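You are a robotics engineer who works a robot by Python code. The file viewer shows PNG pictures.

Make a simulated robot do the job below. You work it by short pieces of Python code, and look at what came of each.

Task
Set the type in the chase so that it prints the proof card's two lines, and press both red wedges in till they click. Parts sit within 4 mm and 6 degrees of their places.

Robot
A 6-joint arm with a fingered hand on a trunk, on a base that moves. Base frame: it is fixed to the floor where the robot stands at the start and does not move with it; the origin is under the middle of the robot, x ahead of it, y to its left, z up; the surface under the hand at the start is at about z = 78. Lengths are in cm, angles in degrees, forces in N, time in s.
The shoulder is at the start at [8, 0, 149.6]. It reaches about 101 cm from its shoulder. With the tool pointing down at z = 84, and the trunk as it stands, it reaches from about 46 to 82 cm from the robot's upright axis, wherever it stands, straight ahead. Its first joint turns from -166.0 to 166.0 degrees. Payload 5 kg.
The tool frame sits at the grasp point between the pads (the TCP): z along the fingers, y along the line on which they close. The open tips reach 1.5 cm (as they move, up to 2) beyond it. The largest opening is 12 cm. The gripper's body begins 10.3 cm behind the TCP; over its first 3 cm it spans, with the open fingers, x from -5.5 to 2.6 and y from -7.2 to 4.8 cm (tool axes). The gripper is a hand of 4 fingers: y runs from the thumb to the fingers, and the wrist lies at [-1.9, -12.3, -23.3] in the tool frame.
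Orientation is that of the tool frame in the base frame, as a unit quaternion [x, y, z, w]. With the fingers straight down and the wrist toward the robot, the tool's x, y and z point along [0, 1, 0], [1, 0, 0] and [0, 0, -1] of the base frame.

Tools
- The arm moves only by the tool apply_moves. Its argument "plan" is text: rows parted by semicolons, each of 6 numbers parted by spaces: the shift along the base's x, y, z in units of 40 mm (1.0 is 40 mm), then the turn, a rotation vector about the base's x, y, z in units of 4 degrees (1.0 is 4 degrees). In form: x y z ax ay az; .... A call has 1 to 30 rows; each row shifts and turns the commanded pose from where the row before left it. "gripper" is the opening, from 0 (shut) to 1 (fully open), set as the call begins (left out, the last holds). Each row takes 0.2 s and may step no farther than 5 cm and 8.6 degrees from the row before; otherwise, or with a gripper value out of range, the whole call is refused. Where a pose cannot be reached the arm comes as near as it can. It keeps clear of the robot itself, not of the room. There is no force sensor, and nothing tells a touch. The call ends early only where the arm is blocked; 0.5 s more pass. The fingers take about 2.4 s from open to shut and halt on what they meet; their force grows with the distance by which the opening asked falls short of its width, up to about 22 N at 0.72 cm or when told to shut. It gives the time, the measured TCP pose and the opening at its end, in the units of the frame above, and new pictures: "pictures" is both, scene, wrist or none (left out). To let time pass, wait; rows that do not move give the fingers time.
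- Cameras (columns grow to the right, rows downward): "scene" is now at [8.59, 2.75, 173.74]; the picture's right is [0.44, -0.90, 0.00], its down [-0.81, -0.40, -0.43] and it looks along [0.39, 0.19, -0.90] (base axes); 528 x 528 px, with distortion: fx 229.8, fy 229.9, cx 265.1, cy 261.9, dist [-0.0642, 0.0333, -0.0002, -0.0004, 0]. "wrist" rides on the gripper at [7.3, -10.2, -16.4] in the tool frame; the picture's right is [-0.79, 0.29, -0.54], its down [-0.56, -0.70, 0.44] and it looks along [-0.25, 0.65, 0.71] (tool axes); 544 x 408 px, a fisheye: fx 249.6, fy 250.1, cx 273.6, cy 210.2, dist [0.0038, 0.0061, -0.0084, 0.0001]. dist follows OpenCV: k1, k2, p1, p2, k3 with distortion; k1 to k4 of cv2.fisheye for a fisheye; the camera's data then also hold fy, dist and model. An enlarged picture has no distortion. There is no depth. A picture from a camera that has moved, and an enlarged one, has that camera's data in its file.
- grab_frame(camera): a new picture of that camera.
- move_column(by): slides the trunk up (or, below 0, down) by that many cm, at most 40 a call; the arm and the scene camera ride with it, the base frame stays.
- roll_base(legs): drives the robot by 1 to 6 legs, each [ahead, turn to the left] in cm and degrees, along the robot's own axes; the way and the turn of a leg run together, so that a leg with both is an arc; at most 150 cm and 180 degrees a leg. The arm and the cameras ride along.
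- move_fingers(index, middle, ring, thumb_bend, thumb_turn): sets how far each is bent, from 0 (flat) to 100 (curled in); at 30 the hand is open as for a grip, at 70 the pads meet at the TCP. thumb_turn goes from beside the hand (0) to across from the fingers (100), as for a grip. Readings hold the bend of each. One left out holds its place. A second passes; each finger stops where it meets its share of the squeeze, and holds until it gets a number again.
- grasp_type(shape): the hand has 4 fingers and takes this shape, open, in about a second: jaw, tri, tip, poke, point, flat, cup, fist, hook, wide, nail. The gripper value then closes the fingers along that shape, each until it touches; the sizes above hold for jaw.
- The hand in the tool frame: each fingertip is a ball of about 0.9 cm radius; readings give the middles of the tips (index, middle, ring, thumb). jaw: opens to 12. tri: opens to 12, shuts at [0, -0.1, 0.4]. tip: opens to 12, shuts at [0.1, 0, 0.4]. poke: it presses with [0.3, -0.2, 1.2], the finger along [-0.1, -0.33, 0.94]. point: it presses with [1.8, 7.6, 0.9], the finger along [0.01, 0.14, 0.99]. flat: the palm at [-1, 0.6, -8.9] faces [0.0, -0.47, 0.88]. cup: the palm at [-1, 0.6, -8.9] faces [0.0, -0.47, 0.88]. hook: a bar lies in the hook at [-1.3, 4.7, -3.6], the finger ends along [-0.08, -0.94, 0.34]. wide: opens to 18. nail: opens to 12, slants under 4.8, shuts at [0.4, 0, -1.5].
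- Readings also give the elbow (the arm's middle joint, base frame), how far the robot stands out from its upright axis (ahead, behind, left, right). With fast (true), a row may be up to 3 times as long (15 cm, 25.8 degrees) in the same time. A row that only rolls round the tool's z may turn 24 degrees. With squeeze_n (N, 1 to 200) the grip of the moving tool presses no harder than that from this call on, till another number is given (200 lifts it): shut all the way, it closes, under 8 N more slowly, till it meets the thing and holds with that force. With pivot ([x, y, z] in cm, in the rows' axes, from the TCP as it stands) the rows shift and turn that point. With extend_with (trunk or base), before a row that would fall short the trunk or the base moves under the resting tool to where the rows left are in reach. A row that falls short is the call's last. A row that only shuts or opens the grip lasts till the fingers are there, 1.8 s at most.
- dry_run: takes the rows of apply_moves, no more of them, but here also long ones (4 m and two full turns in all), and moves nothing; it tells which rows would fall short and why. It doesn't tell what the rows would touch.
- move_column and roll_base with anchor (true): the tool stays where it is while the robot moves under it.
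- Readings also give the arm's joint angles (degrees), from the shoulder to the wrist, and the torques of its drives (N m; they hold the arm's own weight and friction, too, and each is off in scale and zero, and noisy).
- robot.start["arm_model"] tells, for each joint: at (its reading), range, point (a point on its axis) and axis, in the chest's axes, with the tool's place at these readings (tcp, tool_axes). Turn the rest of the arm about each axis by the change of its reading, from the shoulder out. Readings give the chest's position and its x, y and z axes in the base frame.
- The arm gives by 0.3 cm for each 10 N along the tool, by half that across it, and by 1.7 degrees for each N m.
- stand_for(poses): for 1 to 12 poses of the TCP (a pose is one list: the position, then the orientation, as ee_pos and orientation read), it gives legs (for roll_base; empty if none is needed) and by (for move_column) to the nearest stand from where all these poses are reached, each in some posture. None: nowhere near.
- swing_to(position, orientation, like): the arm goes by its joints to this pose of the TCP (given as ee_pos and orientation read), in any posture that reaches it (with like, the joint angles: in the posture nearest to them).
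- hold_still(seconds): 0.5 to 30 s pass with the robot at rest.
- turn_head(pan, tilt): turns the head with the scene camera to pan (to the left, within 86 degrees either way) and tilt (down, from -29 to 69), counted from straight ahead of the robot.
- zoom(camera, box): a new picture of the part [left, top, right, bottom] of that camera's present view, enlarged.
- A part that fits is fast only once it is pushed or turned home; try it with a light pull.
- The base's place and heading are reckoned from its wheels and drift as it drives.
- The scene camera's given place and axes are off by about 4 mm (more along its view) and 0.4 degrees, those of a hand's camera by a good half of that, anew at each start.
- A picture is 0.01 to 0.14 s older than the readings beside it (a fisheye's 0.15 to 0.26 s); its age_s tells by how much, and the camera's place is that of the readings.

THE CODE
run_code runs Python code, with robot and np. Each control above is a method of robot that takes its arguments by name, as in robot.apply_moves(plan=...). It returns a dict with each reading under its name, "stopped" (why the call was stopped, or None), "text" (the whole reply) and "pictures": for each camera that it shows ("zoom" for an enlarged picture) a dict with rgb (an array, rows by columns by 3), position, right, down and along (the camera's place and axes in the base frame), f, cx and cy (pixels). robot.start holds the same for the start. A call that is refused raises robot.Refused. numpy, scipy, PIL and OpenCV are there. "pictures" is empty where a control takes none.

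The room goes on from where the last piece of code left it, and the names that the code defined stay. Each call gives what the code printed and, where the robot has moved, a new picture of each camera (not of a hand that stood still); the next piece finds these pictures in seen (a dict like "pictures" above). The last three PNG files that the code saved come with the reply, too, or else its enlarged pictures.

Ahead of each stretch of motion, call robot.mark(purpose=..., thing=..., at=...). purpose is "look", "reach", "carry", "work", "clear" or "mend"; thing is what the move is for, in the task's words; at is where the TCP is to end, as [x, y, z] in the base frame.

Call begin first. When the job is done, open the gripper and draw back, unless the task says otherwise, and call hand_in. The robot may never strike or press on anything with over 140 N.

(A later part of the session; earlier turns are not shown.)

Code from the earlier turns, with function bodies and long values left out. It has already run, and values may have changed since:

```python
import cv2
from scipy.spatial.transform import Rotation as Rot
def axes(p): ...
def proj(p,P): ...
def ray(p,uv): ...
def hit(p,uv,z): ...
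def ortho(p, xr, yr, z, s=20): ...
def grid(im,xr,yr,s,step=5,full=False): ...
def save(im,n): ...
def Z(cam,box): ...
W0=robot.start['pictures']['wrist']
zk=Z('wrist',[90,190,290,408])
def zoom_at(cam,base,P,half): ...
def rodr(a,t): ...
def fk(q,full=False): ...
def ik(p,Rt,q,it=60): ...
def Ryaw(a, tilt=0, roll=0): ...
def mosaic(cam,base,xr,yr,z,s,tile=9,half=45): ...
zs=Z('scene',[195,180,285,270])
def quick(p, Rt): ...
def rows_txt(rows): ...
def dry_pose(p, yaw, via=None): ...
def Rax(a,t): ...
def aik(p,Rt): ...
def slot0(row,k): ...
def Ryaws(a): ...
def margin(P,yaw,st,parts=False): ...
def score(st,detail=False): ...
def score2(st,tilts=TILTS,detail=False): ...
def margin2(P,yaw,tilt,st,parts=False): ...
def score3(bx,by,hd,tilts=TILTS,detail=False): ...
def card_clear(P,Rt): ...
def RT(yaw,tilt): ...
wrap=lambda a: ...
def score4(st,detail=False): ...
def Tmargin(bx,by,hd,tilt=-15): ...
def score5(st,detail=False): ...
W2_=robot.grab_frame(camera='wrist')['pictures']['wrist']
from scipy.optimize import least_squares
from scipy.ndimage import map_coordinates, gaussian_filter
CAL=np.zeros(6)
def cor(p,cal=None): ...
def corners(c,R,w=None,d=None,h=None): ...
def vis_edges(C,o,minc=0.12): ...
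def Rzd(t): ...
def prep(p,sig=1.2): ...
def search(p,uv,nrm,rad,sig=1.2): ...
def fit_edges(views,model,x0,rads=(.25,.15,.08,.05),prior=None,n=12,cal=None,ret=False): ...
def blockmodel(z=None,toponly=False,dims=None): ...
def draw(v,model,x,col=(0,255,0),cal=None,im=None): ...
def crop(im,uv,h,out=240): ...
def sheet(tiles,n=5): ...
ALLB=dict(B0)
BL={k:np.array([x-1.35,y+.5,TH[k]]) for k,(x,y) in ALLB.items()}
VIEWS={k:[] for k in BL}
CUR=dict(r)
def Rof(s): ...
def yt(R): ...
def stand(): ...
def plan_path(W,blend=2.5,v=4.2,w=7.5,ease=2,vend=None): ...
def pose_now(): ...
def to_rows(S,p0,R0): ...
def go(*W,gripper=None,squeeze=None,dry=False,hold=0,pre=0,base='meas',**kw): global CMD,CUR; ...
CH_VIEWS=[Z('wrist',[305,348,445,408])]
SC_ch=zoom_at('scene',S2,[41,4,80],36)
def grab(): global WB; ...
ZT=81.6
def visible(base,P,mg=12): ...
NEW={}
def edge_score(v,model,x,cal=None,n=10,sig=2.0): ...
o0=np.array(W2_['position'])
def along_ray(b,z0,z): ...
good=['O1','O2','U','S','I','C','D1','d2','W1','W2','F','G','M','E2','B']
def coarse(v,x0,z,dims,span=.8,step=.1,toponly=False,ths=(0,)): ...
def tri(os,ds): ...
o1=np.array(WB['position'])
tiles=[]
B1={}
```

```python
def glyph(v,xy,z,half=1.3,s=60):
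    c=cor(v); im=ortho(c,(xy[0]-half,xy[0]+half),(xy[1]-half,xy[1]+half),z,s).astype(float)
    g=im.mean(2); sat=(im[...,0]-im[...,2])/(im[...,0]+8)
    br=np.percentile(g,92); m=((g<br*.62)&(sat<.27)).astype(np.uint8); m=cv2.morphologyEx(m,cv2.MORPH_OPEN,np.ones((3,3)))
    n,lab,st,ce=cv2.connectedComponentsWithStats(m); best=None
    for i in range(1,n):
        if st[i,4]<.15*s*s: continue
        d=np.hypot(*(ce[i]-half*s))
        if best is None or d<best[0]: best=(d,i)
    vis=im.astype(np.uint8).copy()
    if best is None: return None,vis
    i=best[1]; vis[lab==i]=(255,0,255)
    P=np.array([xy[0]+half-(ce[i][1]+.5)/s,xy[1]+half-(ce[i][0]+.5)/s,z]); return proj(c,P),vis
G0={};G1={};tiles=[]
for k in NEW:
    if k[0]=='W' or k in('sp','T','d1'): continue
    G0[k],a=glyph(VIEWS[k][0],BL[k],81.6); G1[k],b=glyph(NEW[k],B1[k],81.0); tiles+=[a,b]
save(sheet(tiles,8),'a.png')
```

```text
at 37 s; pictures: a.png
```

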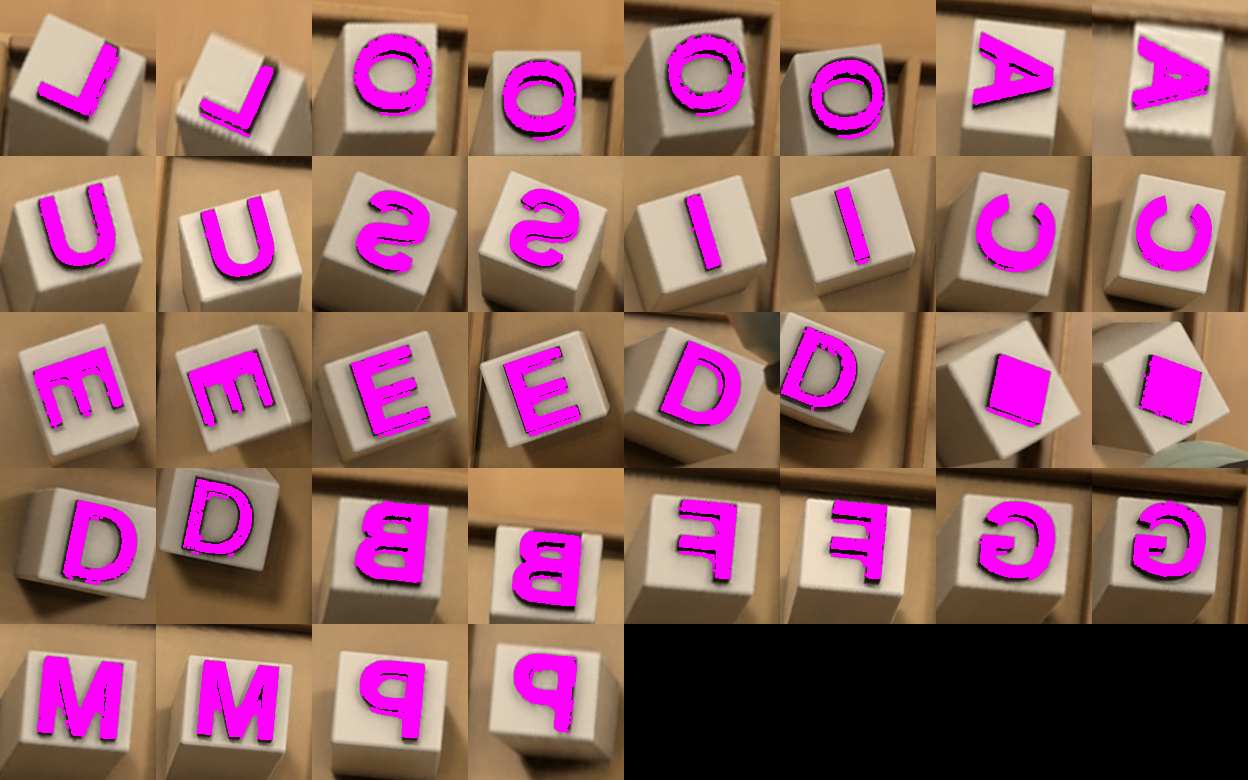

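```python
ks=[k for k in G0 if G0[k] is not None and G1[k] is not None and k not in('L1','P','A')]
def resid(p,usecal=True):
    cal=p[1:7] if usecal else np.zeros(6); z=p[0]
    d=np.array([(hit(cor(VIEWS[k][0],cal),G0[k],z)-hit(cor(NEW[k],cal),G1[k],z))[0,:2] for k in ks])
    return np.r_[d.ravel()/.03,p[1:4]/.25,p[4:7]/.25]
for uc in (False,True):
    s=least_squares(resid,[81,0,0,0,0,0,0],args=(uc,)); print(np.round(s.x,3),np.round(s.fun[:-6].reshape(-1,2).T*.03,2))
    print('sd',np.round(np.sqrt(np.diag(np.linalg.inv(s.jac.T@s.jac))),2))
```

```text
[79.47  0.    0.    0.    0.    0.    0.  ] [[ 0.77  0.73  0.61  0.51  0.41  0.38  0.27  0.28  0.24  0.2   0.14  0.79  0.6   0.61  0.51]
 [-0.51 -0.63 -0.38 -0.36 -0.32 -0.44 -0.2  -0.29 -0.56 -0.68 -0.41 -0.4  -0.49 -0.6  -0.45]]
sd [0.04 0.25 0.25 0.25 0.25 0.25 0.25]
[78.088 -0.414 -0.556  0.03  -0.025 -0.083  0.024] [[ 0.   -0.02 -0.02  0.    0.05  0.01  0.01  0.04 -0.02 -0.04  0.01  0.01 -0.03 -0.01  0.01]
 [-0.   -0.02 -0.02  0.01  0.03  0.02  0.02  0.02 -0.03 -0.02  0.01 -0.02 -0.01 -0.01  0.01]]
sd [0.27 0.15 0.14 0.19 0.17 0.14 0.2 ]
at 37 s; pictures: none, as the robot has not moved
```

```python
old=WB; grab()
print(old['position'],WB['position'],old['age_s'],WB['age_s'],np.abs(old['rgb'].astype(int)-WB['rgb']).mean())
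k='M'; v=zoom_at('wrist',WB,[*BL[k][:2],80.8],35); print(np.abs(v['rgb'].astype(int)-NEW[k]['rgb']).mean(),v['f'],NEW[k]['f'])
print(glyph(v,B1[k],81.0)[0],G1[k])
# fingertip check
Rn=Rof(CUR); tp=np.array(CUR['ee_pos'])+Rn@np.array(CUR['fingertips'][0]); v=zoom_at('wrist',WB,tp,30); uv=proj(v,tp); im=v['rgb'].copy()
d=np.linalg.norm(tp-v['position']); cv2.circle(im,tuple(np.round(uv).astype(int)),int(v['f']*.9/d),(255,0,0),1); save(im,'a.png')
xr=(36,75);yr=(24,60)
save(np.hstack([grid(ortho(W2_,xr,yr,81.5,17),xr,yr,17,full=True),grid(ortho(WB,xr,yr,81.5,17),xr,yr,17,full=True)]),'b.png')
S3=robot.grab_frame(camera='scene')['pictures']['scene']; zs3=zoom_at('scene',S3,[60,40,80],40)
save(np.hstack([grid(ortho(zs3,xr,yr,81.5,17),xr,yr,17,full=True),grid(ortho(zs,xr,yr,81.5,17),xr,yr,17,full=True)]),'c.png'); print(S3['position'])
```

```text
[ 48.12  48.15 102.  ] [ 48.12  48.15 102.  ] 0.238 0.238 2.166961024605921
1.9047350327998847 1238.3 1238.3
[303.30931125 280.93181372] [303.26795998 280.91910997]
[  8.48  35.84 173.57]
at 37 s; pictures: a.png, b.png, c.png
```

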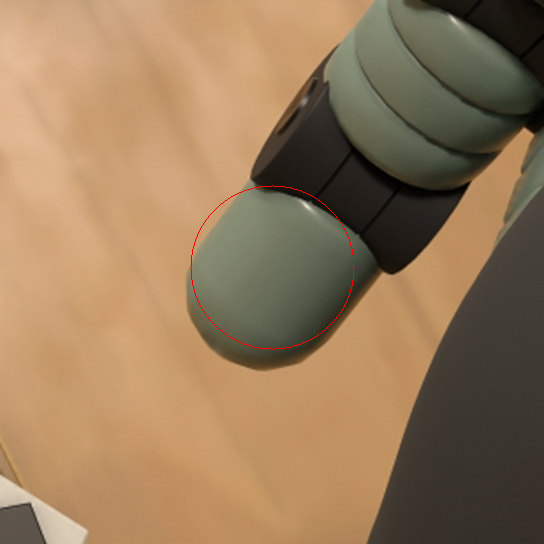

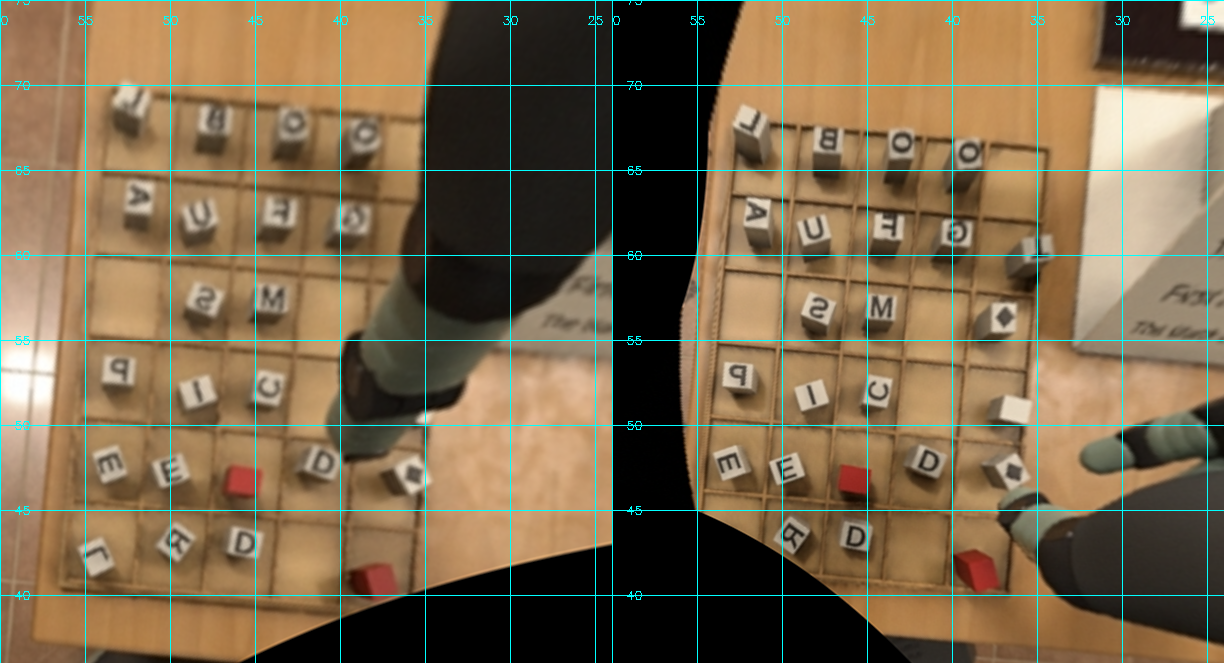

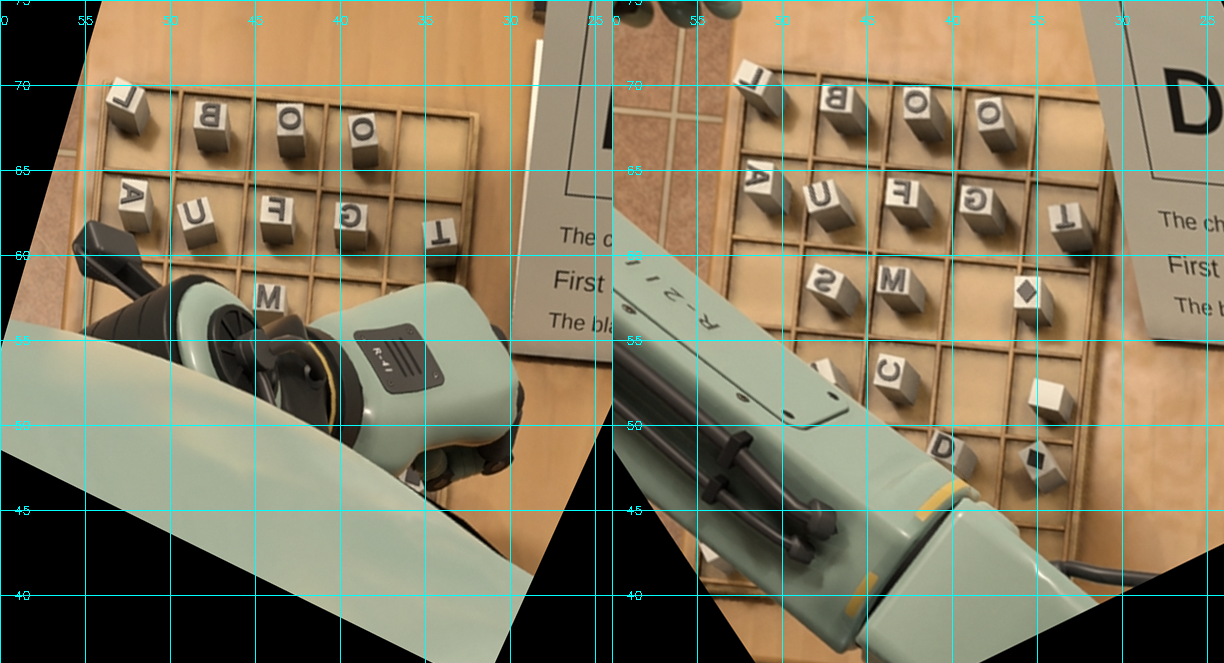

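```python
def glyph2(v,xy,z,half=1.5,s=50):
    im=ortho(v,(xy[0]-half,xy[0]+half),(xy[1]-half,xy[1]+half),z,s).astype(float)
    g=im.mean(2); sat=(im[...,0]-im[...,2])/(im[...,0]+8)
    br=np.percentile(g,92); m=((g<br*.66)&(sat<.27)).astype(np.uint8); m=cv2.morphologyEx(m,cv2.MORPH_OPEN,np.ones((3,3)))
    n,lab,st,ce=cv2.connectedComponentsWithStats(m); best=None
    for i in range(1,n):
        if st[i,4]<.15*s*s: continue
        d=np.hypot(*(ce[i]-half*s))
        if best is None or d<best[0]: best=(d,i)
    vis=im.astype(np.uint8).copy()
    if best is None: return None,vis
    i=best[1]; vis[lab==i]=(255,0,255)
    P=np.array([xy[0]+half-(ce[i][1]+.5)/s,xy[1]+half-(ce[i][0]+.5)/s,z]); return P,vis
tiles=[]
PS={};PW0={};PS0={}
for k in ['L1','B','O1','O2','A','U','F','G','M']:
    PS[k],a=glyph2(zs3,BL[k][:2]+[0,.2],81.5); tiles.append(a)
for k in ['L1','B','O1','O2','A','U','F','G','M','S','C']:
    PS0[k],a=glyph2(zs,ALLB[k],81.5); tiles.append(a)
for k in ks+['L1','A']:
    PW0[k],a=glyph2(zk,ALLB[k],81.5); tiles.append(a)
save(sheet(tiles,10),'a.png')
def sim(A,B):
    A=np.array(A)[:,:2];B=np.array(B)[:,:2]; a=(A-A.mean(0))@[1,1j]; b=(B-B.mean(0))@[1,1j]; m=(np.conj(a)@b)/(np.conj(a)@a)
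    return 'scale %.4f rot %.2f shift %s rms %.3f'%(abs(m),np.degrees(np.angle(m)),np.round(B.mean(0)-A.mean(0),2),np.sqrt(np.mean(abs(b-m*a)**2)))
V0={k:hit(VIEWS[k][0],G0[k],81.5)[0] for k in G0}; V1={k:hit(NEW[k],G1[k],81.5)[0] for k in G1}
def cmp(n,A,B,ex=()):
    kk=[k for k in A if k in B and A[k] is not None and B[k] is not None and k not in ex]; print(n,len(kk),sim([A[k] for k in kk],[B[k] for k in kk]))
cmp('V0->V1',V0,V1,('L1','A','P')); cmp('V0->S3',V0,PS); cmp('W0->V0',PW0,V0); cmp('W0->S0',PW0,PS0); cmp('S0->S3',PS0,PS)
```

```text
V0->V1 15 scale 0.9384 rot 0.10 shift [-0.48  0.26] rms 0.021
V0->S3 9 scale 1.0179 rot 0.58 shift [0.18 0.44] rms 0.025
W0->V0 17 scale 1.0050 rot 0.43 shift [-1.26  0.4 ] rms 0.090
W0->S0 11 scale 1.0192 rot 0.14 shift [-0.06  0.09] rms 0.113
S0->S3 9 scale 1.0019 rot 0.66 shift [-1.    0.81] rms 0.025
at 37 s; pictures: a.png
```

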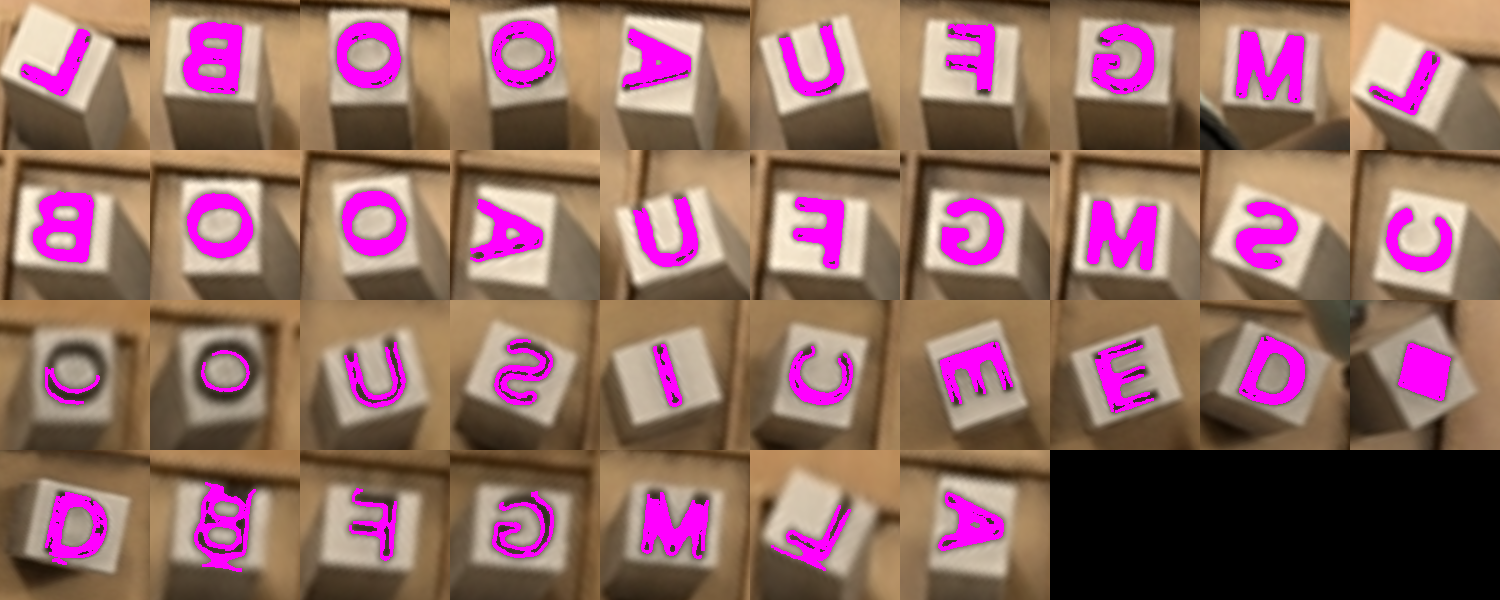

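```python
r=robot.hold_still(seconds=0.5); print(r['time_s'],r['ee_pos'],r['orientation'],r['fingertips']); CUR=r
old=WB; grab()
print(old['position'],WB['position'],old['age_s'],WB['age_s'],np.abs(old['rgb'].astype(int)-WB['rgb']).mean())
V2={};NEW2={}
for k in ks:
    v=zoom_at('wrist',WB,[*BL[k][:2],80.8],35); NEW2[k]=v; V2[k]=hit(v,glyph(v,B1[k],81.0)[0],81.5)[0]
cmp('V1->V2',V1,V2); cmp('V0->V2',V0,V2)
```

```text
37.0 [46.97, 35.75, 85.56] [0.965, 0.262, -0.001, 0.0] [[0.1, 2.18, 0.44], [-1.08, -0.37, -5.53], [-3.3, -0.77, -6.49], [0.02, -2.24, 0.23]]
[ 48.12  48.15 102.  ] [ 48.09  48.14 102.04] 0.238 0.214 14.531697544213763
V1->V2 15 scale 1.0510 rot -0.11 shift [ 0.46 -0.24] rms 0.058
V0->V2 15 scale 0.9863 rot -0.01 shift [-0.02  0.01] rms 0.048
at 37 s; pictures: scene, wrist, 221_zoom.png, 222_zoom.png, 223_zoom.png
```

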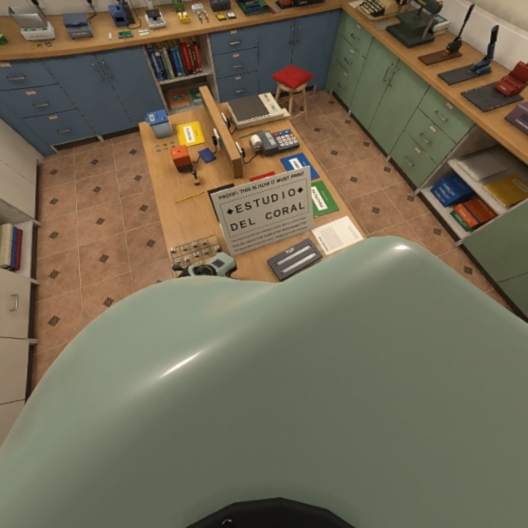

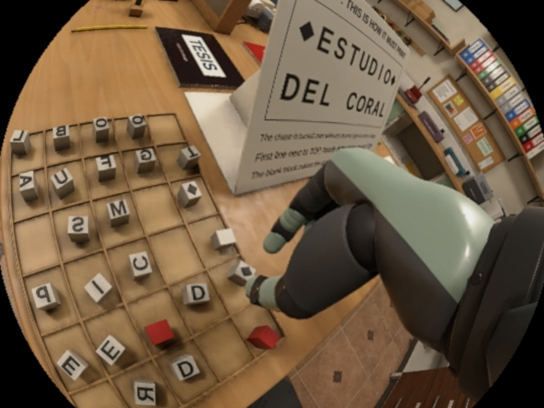

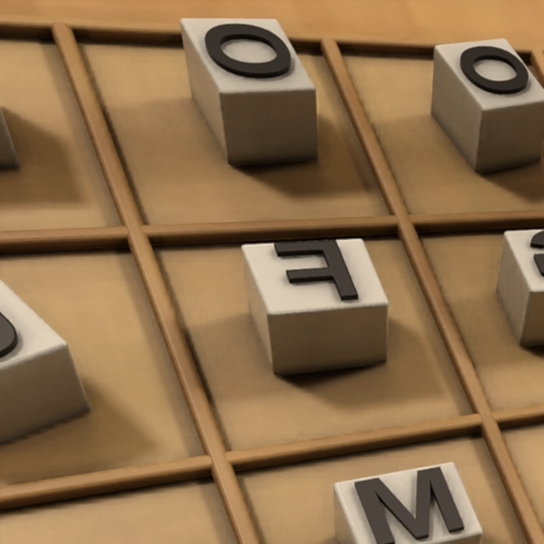

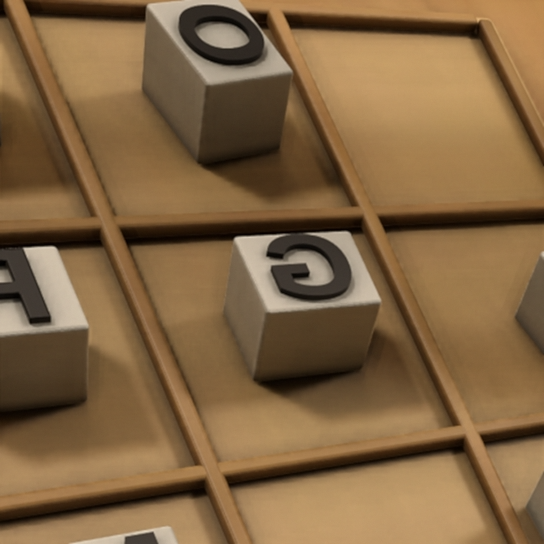

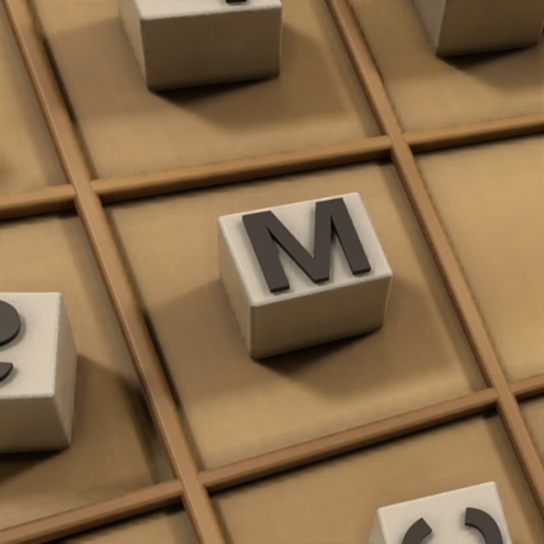

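```python
ZT=80.75; BW,BD,BH=1.86,1.56,2.3
for k in BL:
    if k in('T','d1','sp'): BL[k]=np.array([*B1[k]])
    else: BL[k]=along_ray(BL[k],81.6,ZT)[0]
BL['D2'][:2]+=[0,.15]
OBS=[]  # (view id, block, camera data, edge list, points, ok)
def observe(v,k,vid,x0=None,span=.4,store=True):
    x=coarse(v,BL[k] if x0 is None else x0,ZT,None,span=span,step=.08) if span else (BL[k] if x0 is None else x0)
    x,q,obs=fit_edges([v],blockmodel(ZT),x,rads=(.14,.08,.05),ret=True)
    sel,pts,ok,nr,sc=obs[0]
    o=dict(vid=vid,k=k,cam={a:b for a,b in v.items() if a!='rgb' and a[0]!='_'},sel=sel,pts=pts,ok=ok,sc=sc,q=q,x=x)
    if store and q[0]>.55: OBS.append(o)
    return x,q
def tile(v,k,x,h=2.3):
    c=cor(v); P=np.array([*x[:2],ZT-.9]); t=crop(draw(v,blockmodel(ZT),x),proj(c,P),v['f']/((P-v['position'])@v['along'])*h,200); cv2.putText(t,k,(4,20),0,.7,(0,255,255),2); return t
tiles=[]
for k in BL:
    if VIEWS[k]:
        x,q=observe(VIEWS[k][0],k,0); BL[k]=x; tiles.append(tile(VIEWS[k][0],k,x)); s='%s %s %s'%(k,np.round(x,2),np.round(q,2))
    else: s=k
    if visible(WB,[*BL[k][:2],80],25):
        v=zoom_at('wrist',WB,[*BL[k][:2],80],35); x,q=observe(v,k,1,span=.4 if VIEWS[k] else .8); tiles.append(tile(v,k,x)); s+=' | %s %s'%(np.round(x,2),np.round(q,2))
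        if not VIEWS[k]: BL[k]=x
    print(s)
save(sheet(tiles,7),'a.png')
```

```text
L1 [ 69.67  52.04 -24.49] [  0.82 101.  ]
O1 [ 68.2   42.33 -90.49] [  0.93 104.  ] | [ 68.27  42.41 -90.13] [  0.94 101.  ]
O2 [ 67.56  38.03 -84.13] [  0.79 107.  ] | [ 67.62  38.1  -83.91] [  0.81 105.  ]
A [ 63.79  51.6  -97.07] [ 0.87 76.  ] | [ 63.84  51.7  -97.18] [  0.74 107.  ]
U [62.72 47.96 14.36] [  0.81 108.  ] | [62.76 48.04 14.37] [ 0.7 84. ]
S [ 57.67  47.69 -21.45] [ 0.93 75.  ] | [ 57.7   47.75 -21.71] [ 0.86 84.  ]
I [52.1  48.15 16.63] [  0.9 108. ] | [52.12 48.21 17.04] [ 0.95 84.  ]
C [  52.35   43.89 -102.21] [  0.78 107.  ] | [  52.37   43.95 -102.09] [ 1. 83.]
E1 [ 47.78  53.44 109.09] [ 1. 48.] | [ 47.78  53.51 107.56] [ 0.58 84.  ]
E2 [ 47.39  49.73 198.92] [ 1. 48.] | [ 47.4   49.82 198.93] [ 0.77 48.  ]
D1 [ 47.82  40.58 157.43] [  0.79 107.  ] | [ 47.79  40.66 158.44] [ 0.71 73.  ]
d2 [ 47.11  35.19 -59.87] [ 0.75 84.  ] | [ 47.14  35.24 -60.22] [  0.78 101.  ]
L2 [ 42.19  54.26 115.31] [ 0.62 48.  ]
R [43.11 49.44 54.  ] [ 1. 48.]
D2 [ 43.02  45.29 170.12] [ 0.71 77.  ] | [ 43.01  45.35 169.83] [ 0.82 84.  ]
W1 [46.8  45.27 -9.87] [ 1. 84.] | [46.73 45.44 -9.58] [ 0.88 32.  ]
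W2 [ 40.65  37.05 -76.01] [ 0.89 94.  ] | [ 40.5   37.06 -76.01] [ 0.72 96.  ]
T | [ 61.5   33.63 186.88] [ 0.83 99.  ]
d1 | [57.07 35.81 87.63] [  0.82 108.  ]
sp | [ 51.15  35.05 -13.82] [ 0.81 93.  ]
B [68.44 47.04 -5.61] [ 0.84 80.  ] | [68.5  47.11 -6.02] [ 0.74 80.  ]
F [62.87 43.17 -5.75] [  0.89 100.  ] | [62.92 43.23 -6.07] [ 0.94 77.  ]
G [62.45 38.79 -6.3 ] [ 0.91 99.  ] | [62.51 38.85 -6.04] [  0.94 100.  ]
M [57.72 43.65 -5.84] [  0.9 106. ] | [57.76 43.72 -5.91] [ 0.91 78.  ]
P [53.4  52.88 -5.02] [ 0.88 84.  ] | [53.42 52.96 -5.54] [  0.63 107.  ]
at 37 s; pictures: a.png
```

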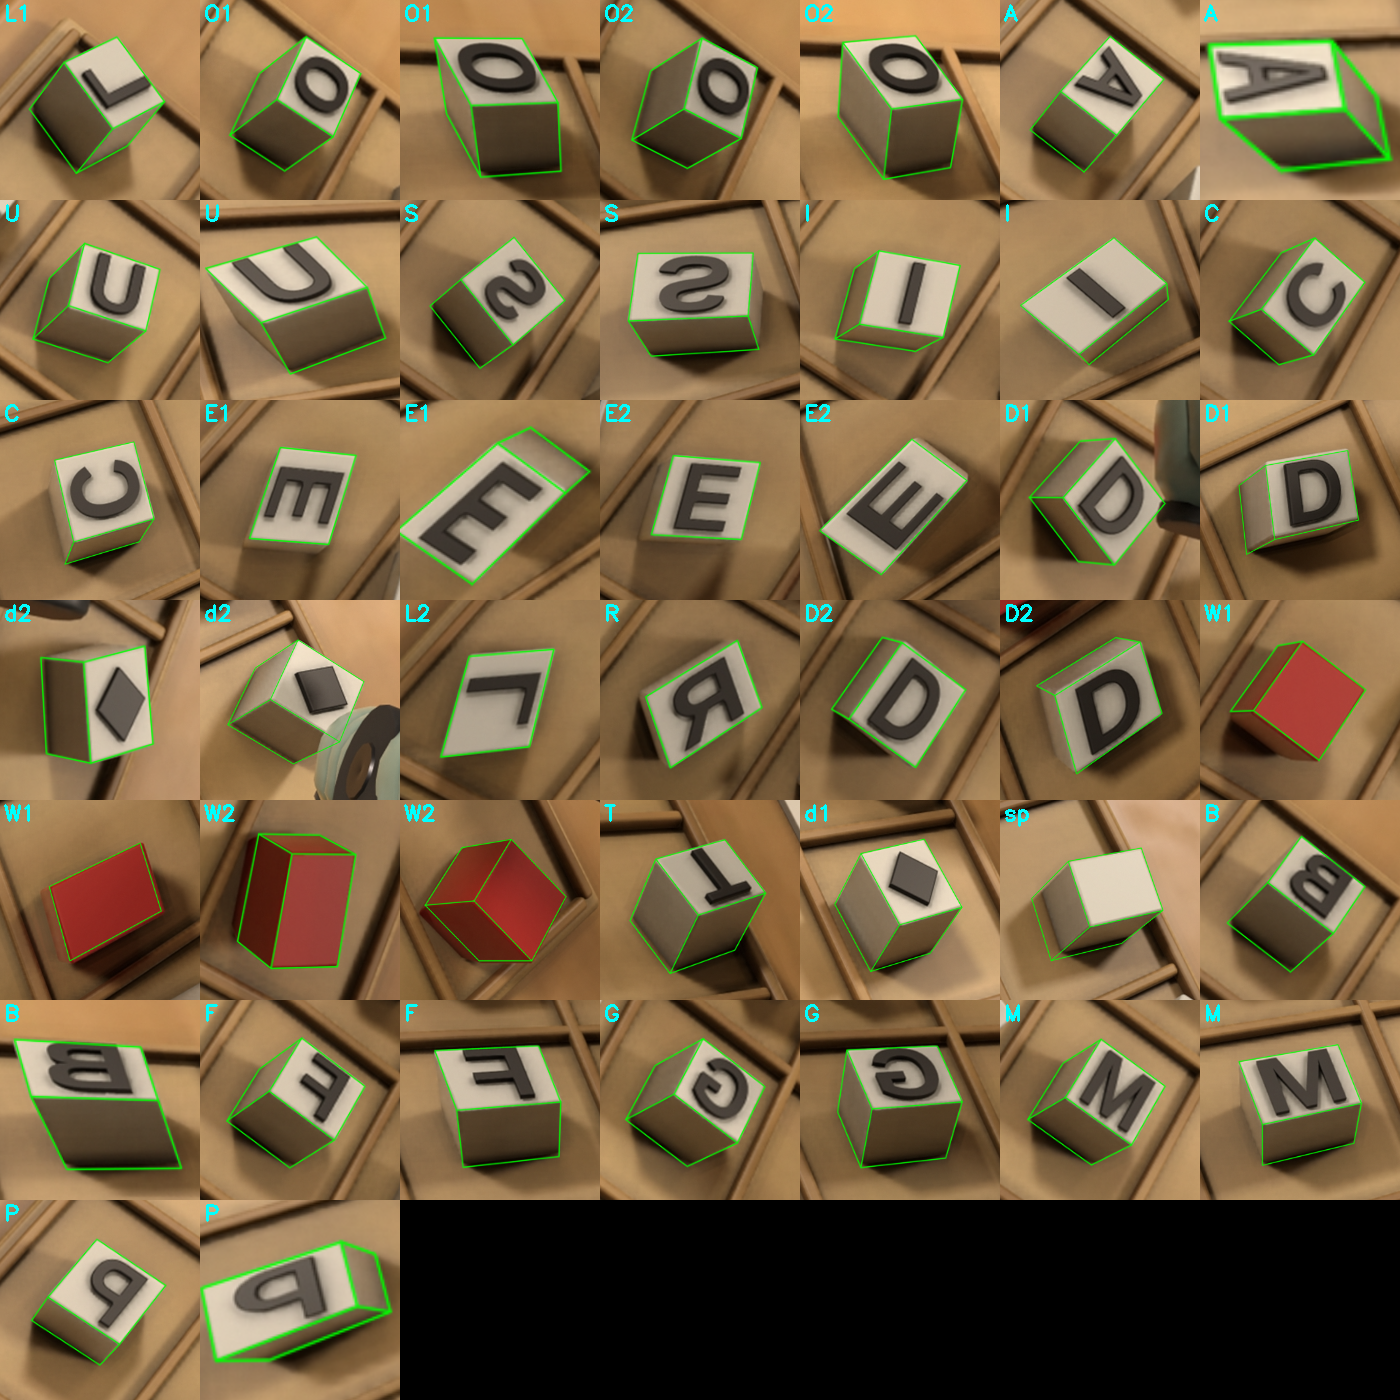

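```python
from scipy.sparse import lil_matrix
def line_res(c,S,pts,ok,sc):
    e=proj(c,S); d=e[:,1]-e[:,0]; d/=np.linalg.norm(d,axis=1,keepdims=True); q=pts.reshape(len(S),-1,2)-e[:,None,0]
    return ((q[...,0]*d[:,None,1]-q[...,1]*d[:,None,0]).ravel()/sc)[ok]
def ba(apply=True,fixz=None):
    global CAL,ZT,BW,BD,BH
    O=[o for o in OBS if o['k'][0]!='W']; kk=sorted({o['k'] for o in O}); vv=sorted({o['vid'] for o in O})
    x0=np.r_[CAL,ZT,BW,BD,BH,np.zeros(6*len(vv)),np.concatenate([[o for o in O if o['k']==k][-1]['x'][:3] for k in kk])]; nb=10+6*len(vv)
    def res(x):
        out=[]
        for o in O:
            j=10+6*vv.index(o['vid']); c=cor(o['cam'],x[:6]+x[j:j+6]); b=x[nb+3*kk.index(o['k']):][:3]
            C=corners([b[0],b[1],x[6]],Rzd(b[2]),*x[7:10]); out.append(line_res(c,C[np.array(o['sel'])],o['pts'],o['ok'],o['sc'])/.03)
        r=np.concatenate(out); r=np.sign(r)*np.sqrt(np.log1p((r*1.5)**2))/1.5
        return np.r_[r*.5,x[:3]/.25,x[3:6]/.25,(x[10:nb].reshape(-1,6)/[.02,.02,.02,.04,.04,.04]).ravel(),[] if fixz is None else [(x[6]-fixz[0])/fixz[1]]]
    n=len(res(x0)); sp=lil_matrix((n,len(x0)),dtype=int); i=0
    for o in O:
        m=o['ok'].sum(); j=10+6*vv.index(o['vid']); b=nb+3*kk.index(o['k']); sp[i:i+m,:10]=1; sp[i:i+m,j:j+6]=1; sp[i:i+m,b:b+3]=1; i+=m
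    for j in list(range(6))+list(range(10,nb)): sp[i,j]=1; i+=1
    if fixz is not None: sp[i,6]=1
    from scipy.optimize._numdiff import approx_derivative
    x=x0.copy()
    for it in range(14):
        r=res(x); J=approx_derivative(res,x,method='2-point',abs_step=1e-4,sparsity=sp).toarray(); H=J.T@J; dx=-np.linalg.solve(H+1e-6*np.eye(len(x)),J.T@r)
        a=1.
        while a>.05 and np.sum(res(x+a*dx)**2)>r@r: a/=2
        x=x+a*dx
        if np.abs(a*dx[:10]).max()<5e-4: break
    sd=np.sqrt(np.diag(np.linalg.inv(H)))
    print('cal',np.round(x[:6],3),'sd',np.round(sd[:6],2),'ZT %.2f+-%.2f'%(x[6],sd[6]),'dims',np.round(x[7:10],3),'views',len(vv))
    print('view noise',np.round(np.abs(x[10:nb].reshape(-1,6)).max(0),3))
    if apply:
        CAL=x[:6].copy(); ZT=x[6]; BW,BD,BH=x[7:10]
        for i,k in enumerate(kk):
            if k in BL: BL[k]=x[nb+3*i:][:3].copy()
ba()
for k in BL: print(k,np.round(BL[k],2),end='; ')
```

```text
cal [-0.075  0.     0.001  0.14   0.047 -0.057] sd [0.15 0.12 0.18 0.15 0.13 0.18] ZT 80.80+-0.26 dims [1.861 1.564 2.216] views 2
view noise [0.    0.    0.    0.019 0.022 0.023]
L1 [ 69.71  52.15 -24.33]; O1 [ 68.26  42.45 -90.22]; O2 [ 67.63  38.15 -83.95]; A [ 63.82  51.7  -96.84]; U [62.75 48.05 14.63]; S [ 57.72  47.77 -21.48]; I [52.15 48.22 17.23]; C [  52.41   43.97 -101.98]; E1 [ 47.83  53.48 108.62]; E2 [ 47.44  49.8  198.98]; D1 [ 47.89  40.66 158.09]; d2 [ 47.21  35.27 -59.91]; L2 [ 42.26  54.3  115.36]; R [43.18 49.5  54.07]; D2 [ 43.1   45.36 169.82]; W1 [46.8  45.27 -9.87]; W2 [ 40.65  37.05 -76.01]; T [ 61.53  33.67 187.06]; d1 [57.12 35.86 88.08]; sp [ 51.21  35.09 -13.71]; B [68.49 47.14 -5.59]; F [62.93 43.26 -5.74]; G [62.52 38.9  -5.95]; M [57.78 43.74 -5.66]; P [53.45 52.95 -5.25];
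at 37 s; pictures: none, as the robot has not moved
```

```python
Rn=Rof(CUR); tp=np.array(CUR['ee_pos'])+Rn@np.array(CUR['fingertips'][0]); tt=np.array(CUR['ee_pos'])+Rn@np.array(CUR['fingertips'][3])
v=zoom_at('wrist',WB,(tp+tt)/2,45); c=cor(v); im=v['rgb'].copy()
def ball(im,c,P,r=.9,col=(255,0,0)):
    d=P-c['position']; D=np.linalg.norm(d); d/=D; a=np.cross(d,[0,0,1.]); a/=np.linalg.norm(a); b=np.cross(d,a); t=np.linspace(0,2*np.pi,60)
    pts=proj(c,P+r*D/np.sqrt(D*D-r*r)*(np.outer(np.cos(t),a)+np.outer(np.sin(t),b))); cv2.polylines(im,[np.round(pts*16).astype(np.int32)],True,col,1,cv2.LINE_AA,4)
ball(im,c,tp); ball(im,c,tt); save(cv2.resize(im,None,fx=1.6,fy=1.6),'a.png')
xr=(33,50);yr=(-10,19)
save(np.vstack([grid(ortho(cor(CH_VIEWS[0]),xr,yr,79.3,35),xr,yr,35),grid(ortho(SC_ch,xr,yr,79.3,35),xr,yr,35)]),'b.png')
v=zoom_at('scene',S3,[41,4,79],32); save(cv2.resize(v['rgb'],None,fx=1.8,fy=1.8,interpolation=cv2.INTER_CUBIC),'c.png')
```

```text
at 37 s; pictures: a.png, b.png, c.png
```

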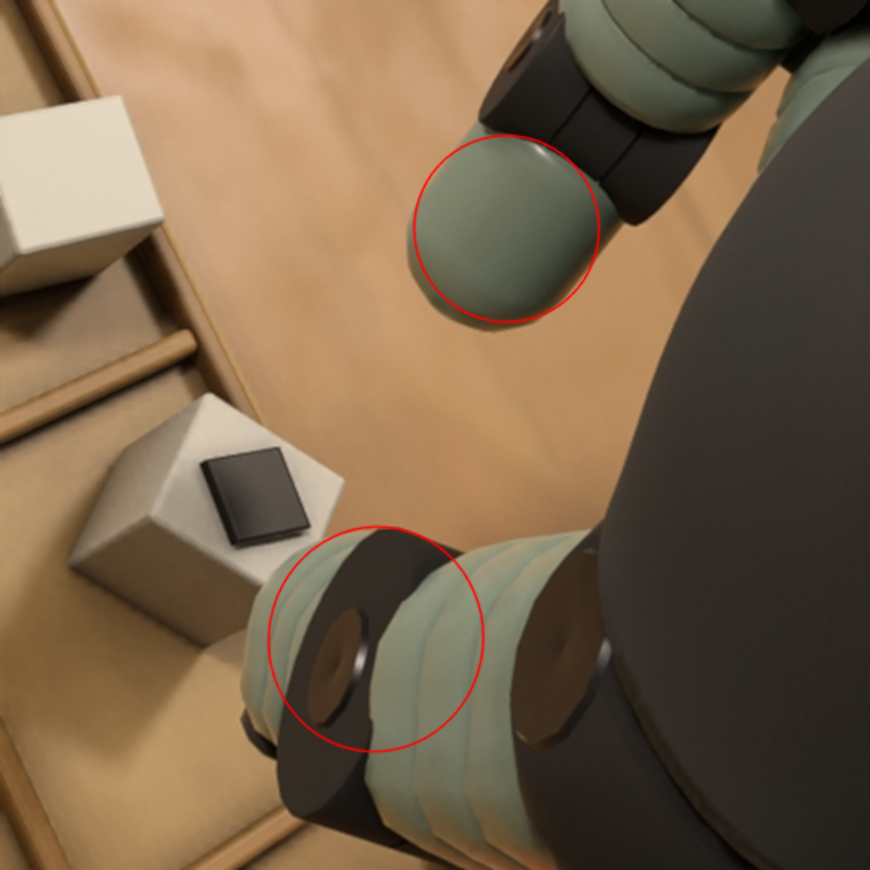

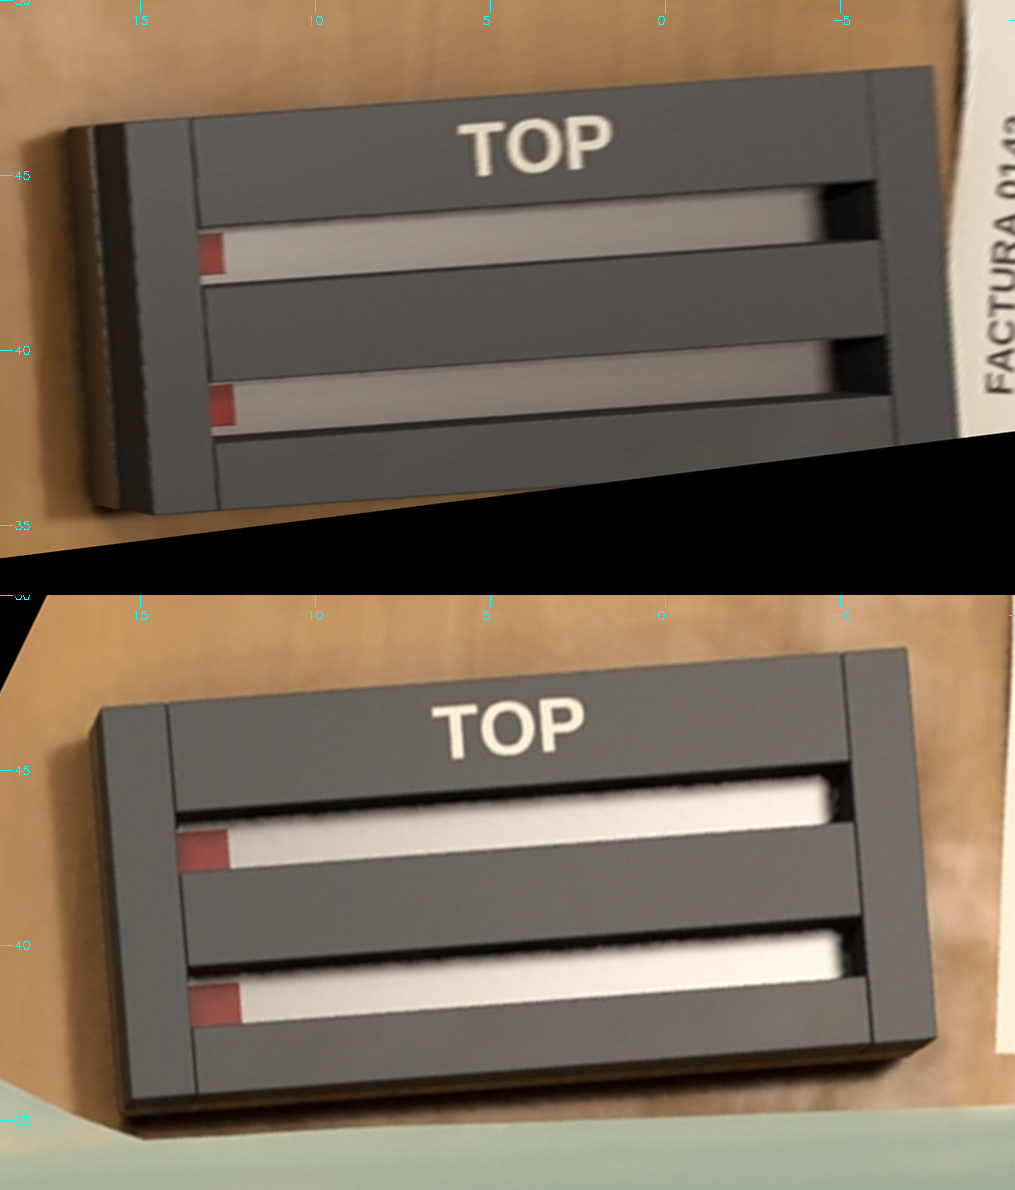

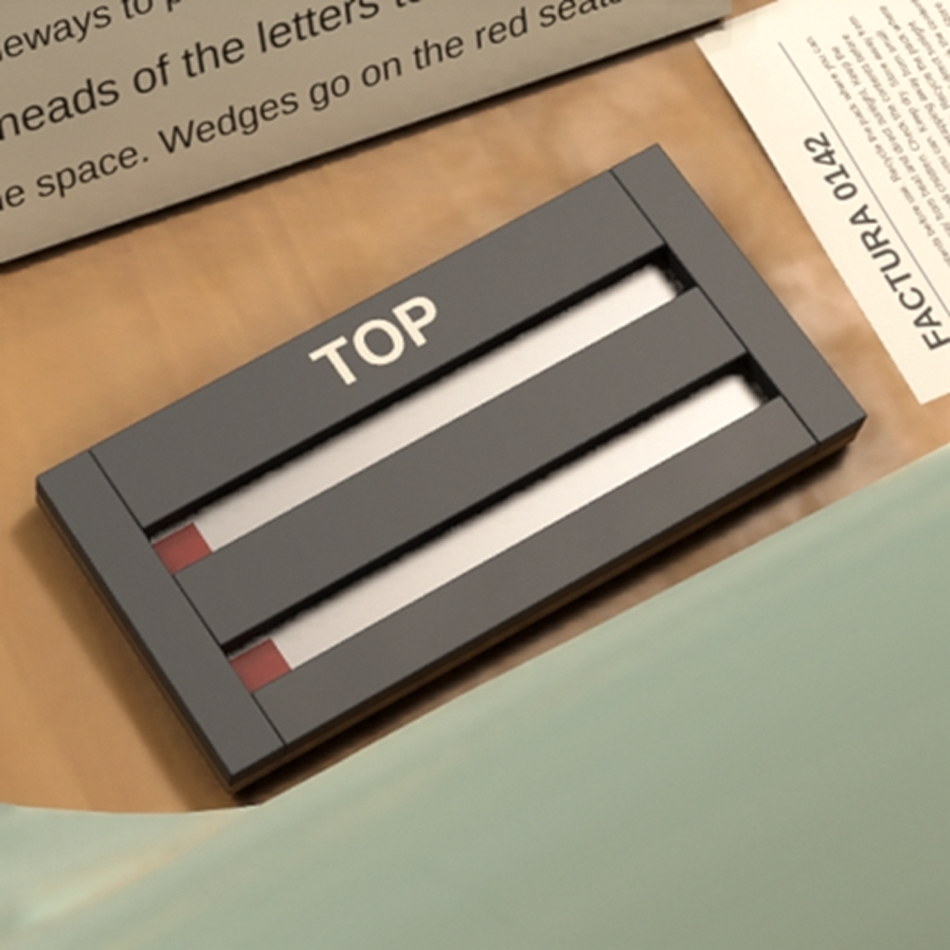

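```python
x,y,th=BL['d2']; p=np.array([x,y,80.65])-Ryaw(th)@[.06,-.03,0]
robot.mark(purpose='reach',thing='first diamond block',at=p.tolist())
r=go((p[0],p[1],83,th,0),(*p,th,0),v=2.0,hold=2,blend=1.2)
grab(); v=zoom_at('wrist',WB,[x,y,80.3],45); c=cor(v); im=draw(v,blockmodel(ZT),BL['d2'])
def tips(s=None):
    s=s or CUR; R=Rof(s); return [np.array(s['ee_pos'])+R@np.array(s['fingertips'][i]) for i in (0,3)]
for t in tips(): ball(im,c,t)
save(cv2.resize(im,None,fx=1.6,fy=1.6),'a.png'); print(np.round(tips(),2))
for k in ['d2','sp','d1','D1','C','M','G','F','I','T','O2','S']:
    v=zoom_at('wrist',WB,[*BL[k][:2],80],35); x_,q=observe(v,k,2,span=.16); print(k,np.round(x_-BL[k],2),np.round(q,2))
```

```text
t 38.5 rows 7 margin 18 card 7.6 at [ 47.09  35.    80.57 -60.09  -0.09] err [-0.08 -0.22 -0.08 -0.18 -0.09] w 2.56 tips [0.1, 2.18, 0.44] [0.02, -2.24, 0.23] 
[[48.26 33.16 80.14]
 [45.99 36.95 80.33]]
d2 [-0.12  0.12 -0.58] [ 0.85 96.  ]
sp [-0.13  0.22  0.22] [ 0.86 71.  ]
d1 [-0.17  0.1  -0.32] [  0.77 108.  ]
D1 [-0.1   0.08 -0.44] [ 0.76 84.  ]
C [-0.12  0.06 -0.04] [ 0.98 84.  ]
M [-0.17  0.06 -0.06] [ 0.79 78.  ]
G [-0.19  0.08  0.08] [  0.93 103.  ]
F [-0.17  0.05  0.01] [ 0.92 75.  ]
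I [-0.12  0.03  0.15] [ 0.99 84.  ]
T [-0.19  0.11 -0.06] [  0.76 108.  ]
O2 [-0.21  0.08  0.14] [  0.83 107.  ]
S [-0.15  0.04  0.03] [  0.89 108.  ]
at 39 s; pictures: scene, wrist, a.png
```

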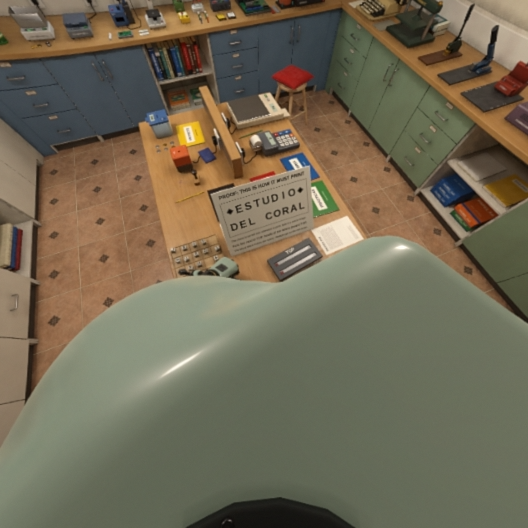

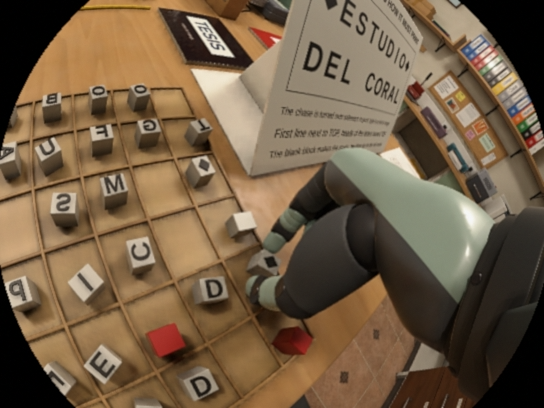

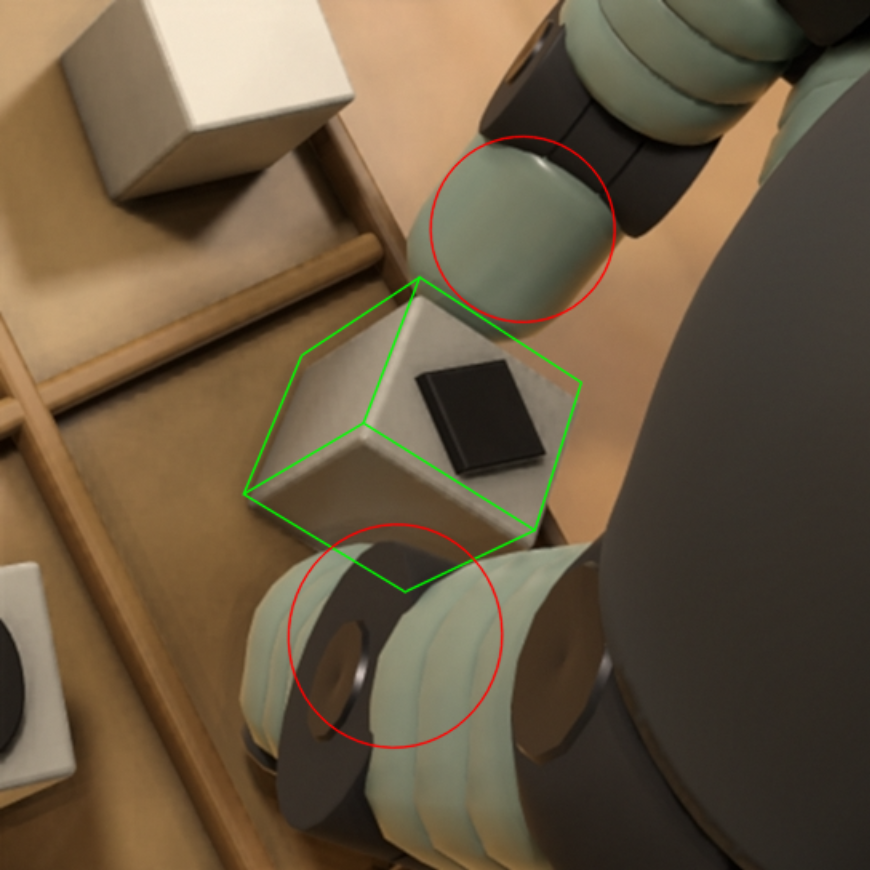

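```python
def cam_in_tool(p,s):
    R=Rof(s); return np.round(R.T@(np.array(p['position'])-s['ee_pos']),3),np.round(np.degrees(Rot.from_matrix(R.T@axes(p).T).as_rotvec()),2)
print(cam_in_tool(W0,robot.start)); print(cam_in_tool(WB,CUR)); print(cam_in_tool(NEW2['M'],dict(ee_pos=[46.97,35.75,85.56],orientation=[0.965,0.262,-0.001,0.0]))); print(cam_in_tool(old,dict(ee_pos=[46.99,35.76,85.53],orientation=[0.965,0.262,-0.002,-0.001])))
print(cam_in_tool(W2_,dict(ee_pos=[53.49,46.67,100.88],orientation=[0.705,0.709,0.003,0.0])))
def fk_pose(s):
    P,R=fk(np.array(s['joint angles'])); A=np.array(s['chest axes']).T; return np.array(s['chest position'])+A@P,A@R
P,R=fk_pose(CUR); print(np.round(P,2),np.round(yt(R),2),CUR['ee_pos'],CUR['orientation'])
ba()
print(np.round(BL['d2'],2))
```

```text
(array([  7.15, -10.29, -16.54]), array([-34.81,  48.06, 140.61]))
(array([  7.266, -10.315, -16.501]), array([-34.69,  48.07, 140.69]))
(array([  7.2  , -10.131, -16.489]), array([-34.86,  48.08, 140.53]))
(array([  7.186, -10.166, -16.464]), array([-34.88,  48.23, 140.57]))
(array([  7.278, -10.27 , -16.403]), array([-34.87,  48.15, 140.53]))
[47.11 35.01 80.52] [-60.18   0.01] [47.09, 35.0, 80.57] [0.966, 0.258, 0.0, 0.003]
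cal [-0.154 -0.066  0.012  0.097  0.062 -0.09 ] sd [0.14 0.12 0.18 0.15 0.12 0.18] ZT 80.64+-0.25 dims [1.867 1.57  2.212] views 3
view noise [0.004 0.046 0.005 0.064 0.02  0.01 ]
[ 47.22  35.27 -60.05]
at 39 s; pictures: none, as the robot has not moved
```

```python
def grip(g,squeeze=None,n=1):
    global CUR
    a={} if squeeze is None else {'squeeze_n':squeeze}
    r=robot.apply_moves(plan='; '.join(['0 0 0 0 0 0']*n),gripper=g,**a); CUR=r
    print('t %.1f'%r['time_s'],'at',np.round(pose_now(),2),'w',r['grip_width'],'tips',r['fingertips'][0],r['fingertips'][3],r['stopped'] or ''); return r
robot.mark(purpose='reach',thing='first diamond block',at=p.tolist())
r=grip(0,8); print(r['text'])
grab(); v=zoom_at('wrist',WB,[x,y,80.3],45); c=cor(v); im=draw(v,blockmodel(ZT),BL['d2'])
for t in tips(): ball(im,c,t)
save(cv2.resize(im,None,fx=1.6,fy=1.6),'a.png')
```

```text
t 40.0 at [ 47.19  35.08  80.69 -60.2    0.1 ] w 1.66 tips [0.13, 1.82, 0.55] [0.16, -1.4, 0.27] 
time_s: 40.0
ee_pos: [47.19, 35.08, 80.69]
orientation: [0.966, 0.257, 0.002, 0.004]
grip_width: 1.66
shape: tip
bend: [63.0, 98.0, 99.0, 64.0, 100.0]
fingertips: [[0.13, 1.82, 0.55], [-1.1, -0.38, -6.29], [-3.35, -0.84, -7.29], [0.16, -1.4, 0.27]]
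joint angles: [6.6, -8.3, 0.0, 96.5, -35.9, -76.1, 74.5]
joint torques: [-1.92, 7.55, 3.62, 10.62, -0.42, 0.3, 0.15]
elbow: [5.85, 39.39, 108.67]
joints allow a turn about the tool's z of: [80.0, -210.0]
trunk travel left (down, up): [-77.5, 6.5]
robot x, y, heading: [0.17, 37.71, 15.7]
stands out: [50.5, 29.6, 33.8, 33.8]
chest position: [0.14, 37.61, 149.58]
chest axes: [[0.9626, 0.2709, 0.0], [-0.2709, 0.9626, 0.0004], [0.0002, -0.0004, 1.0]]
head pan, tilt: [-42.0, 66.0]
at 40 s; pictures: scene, wrist, a.png
```

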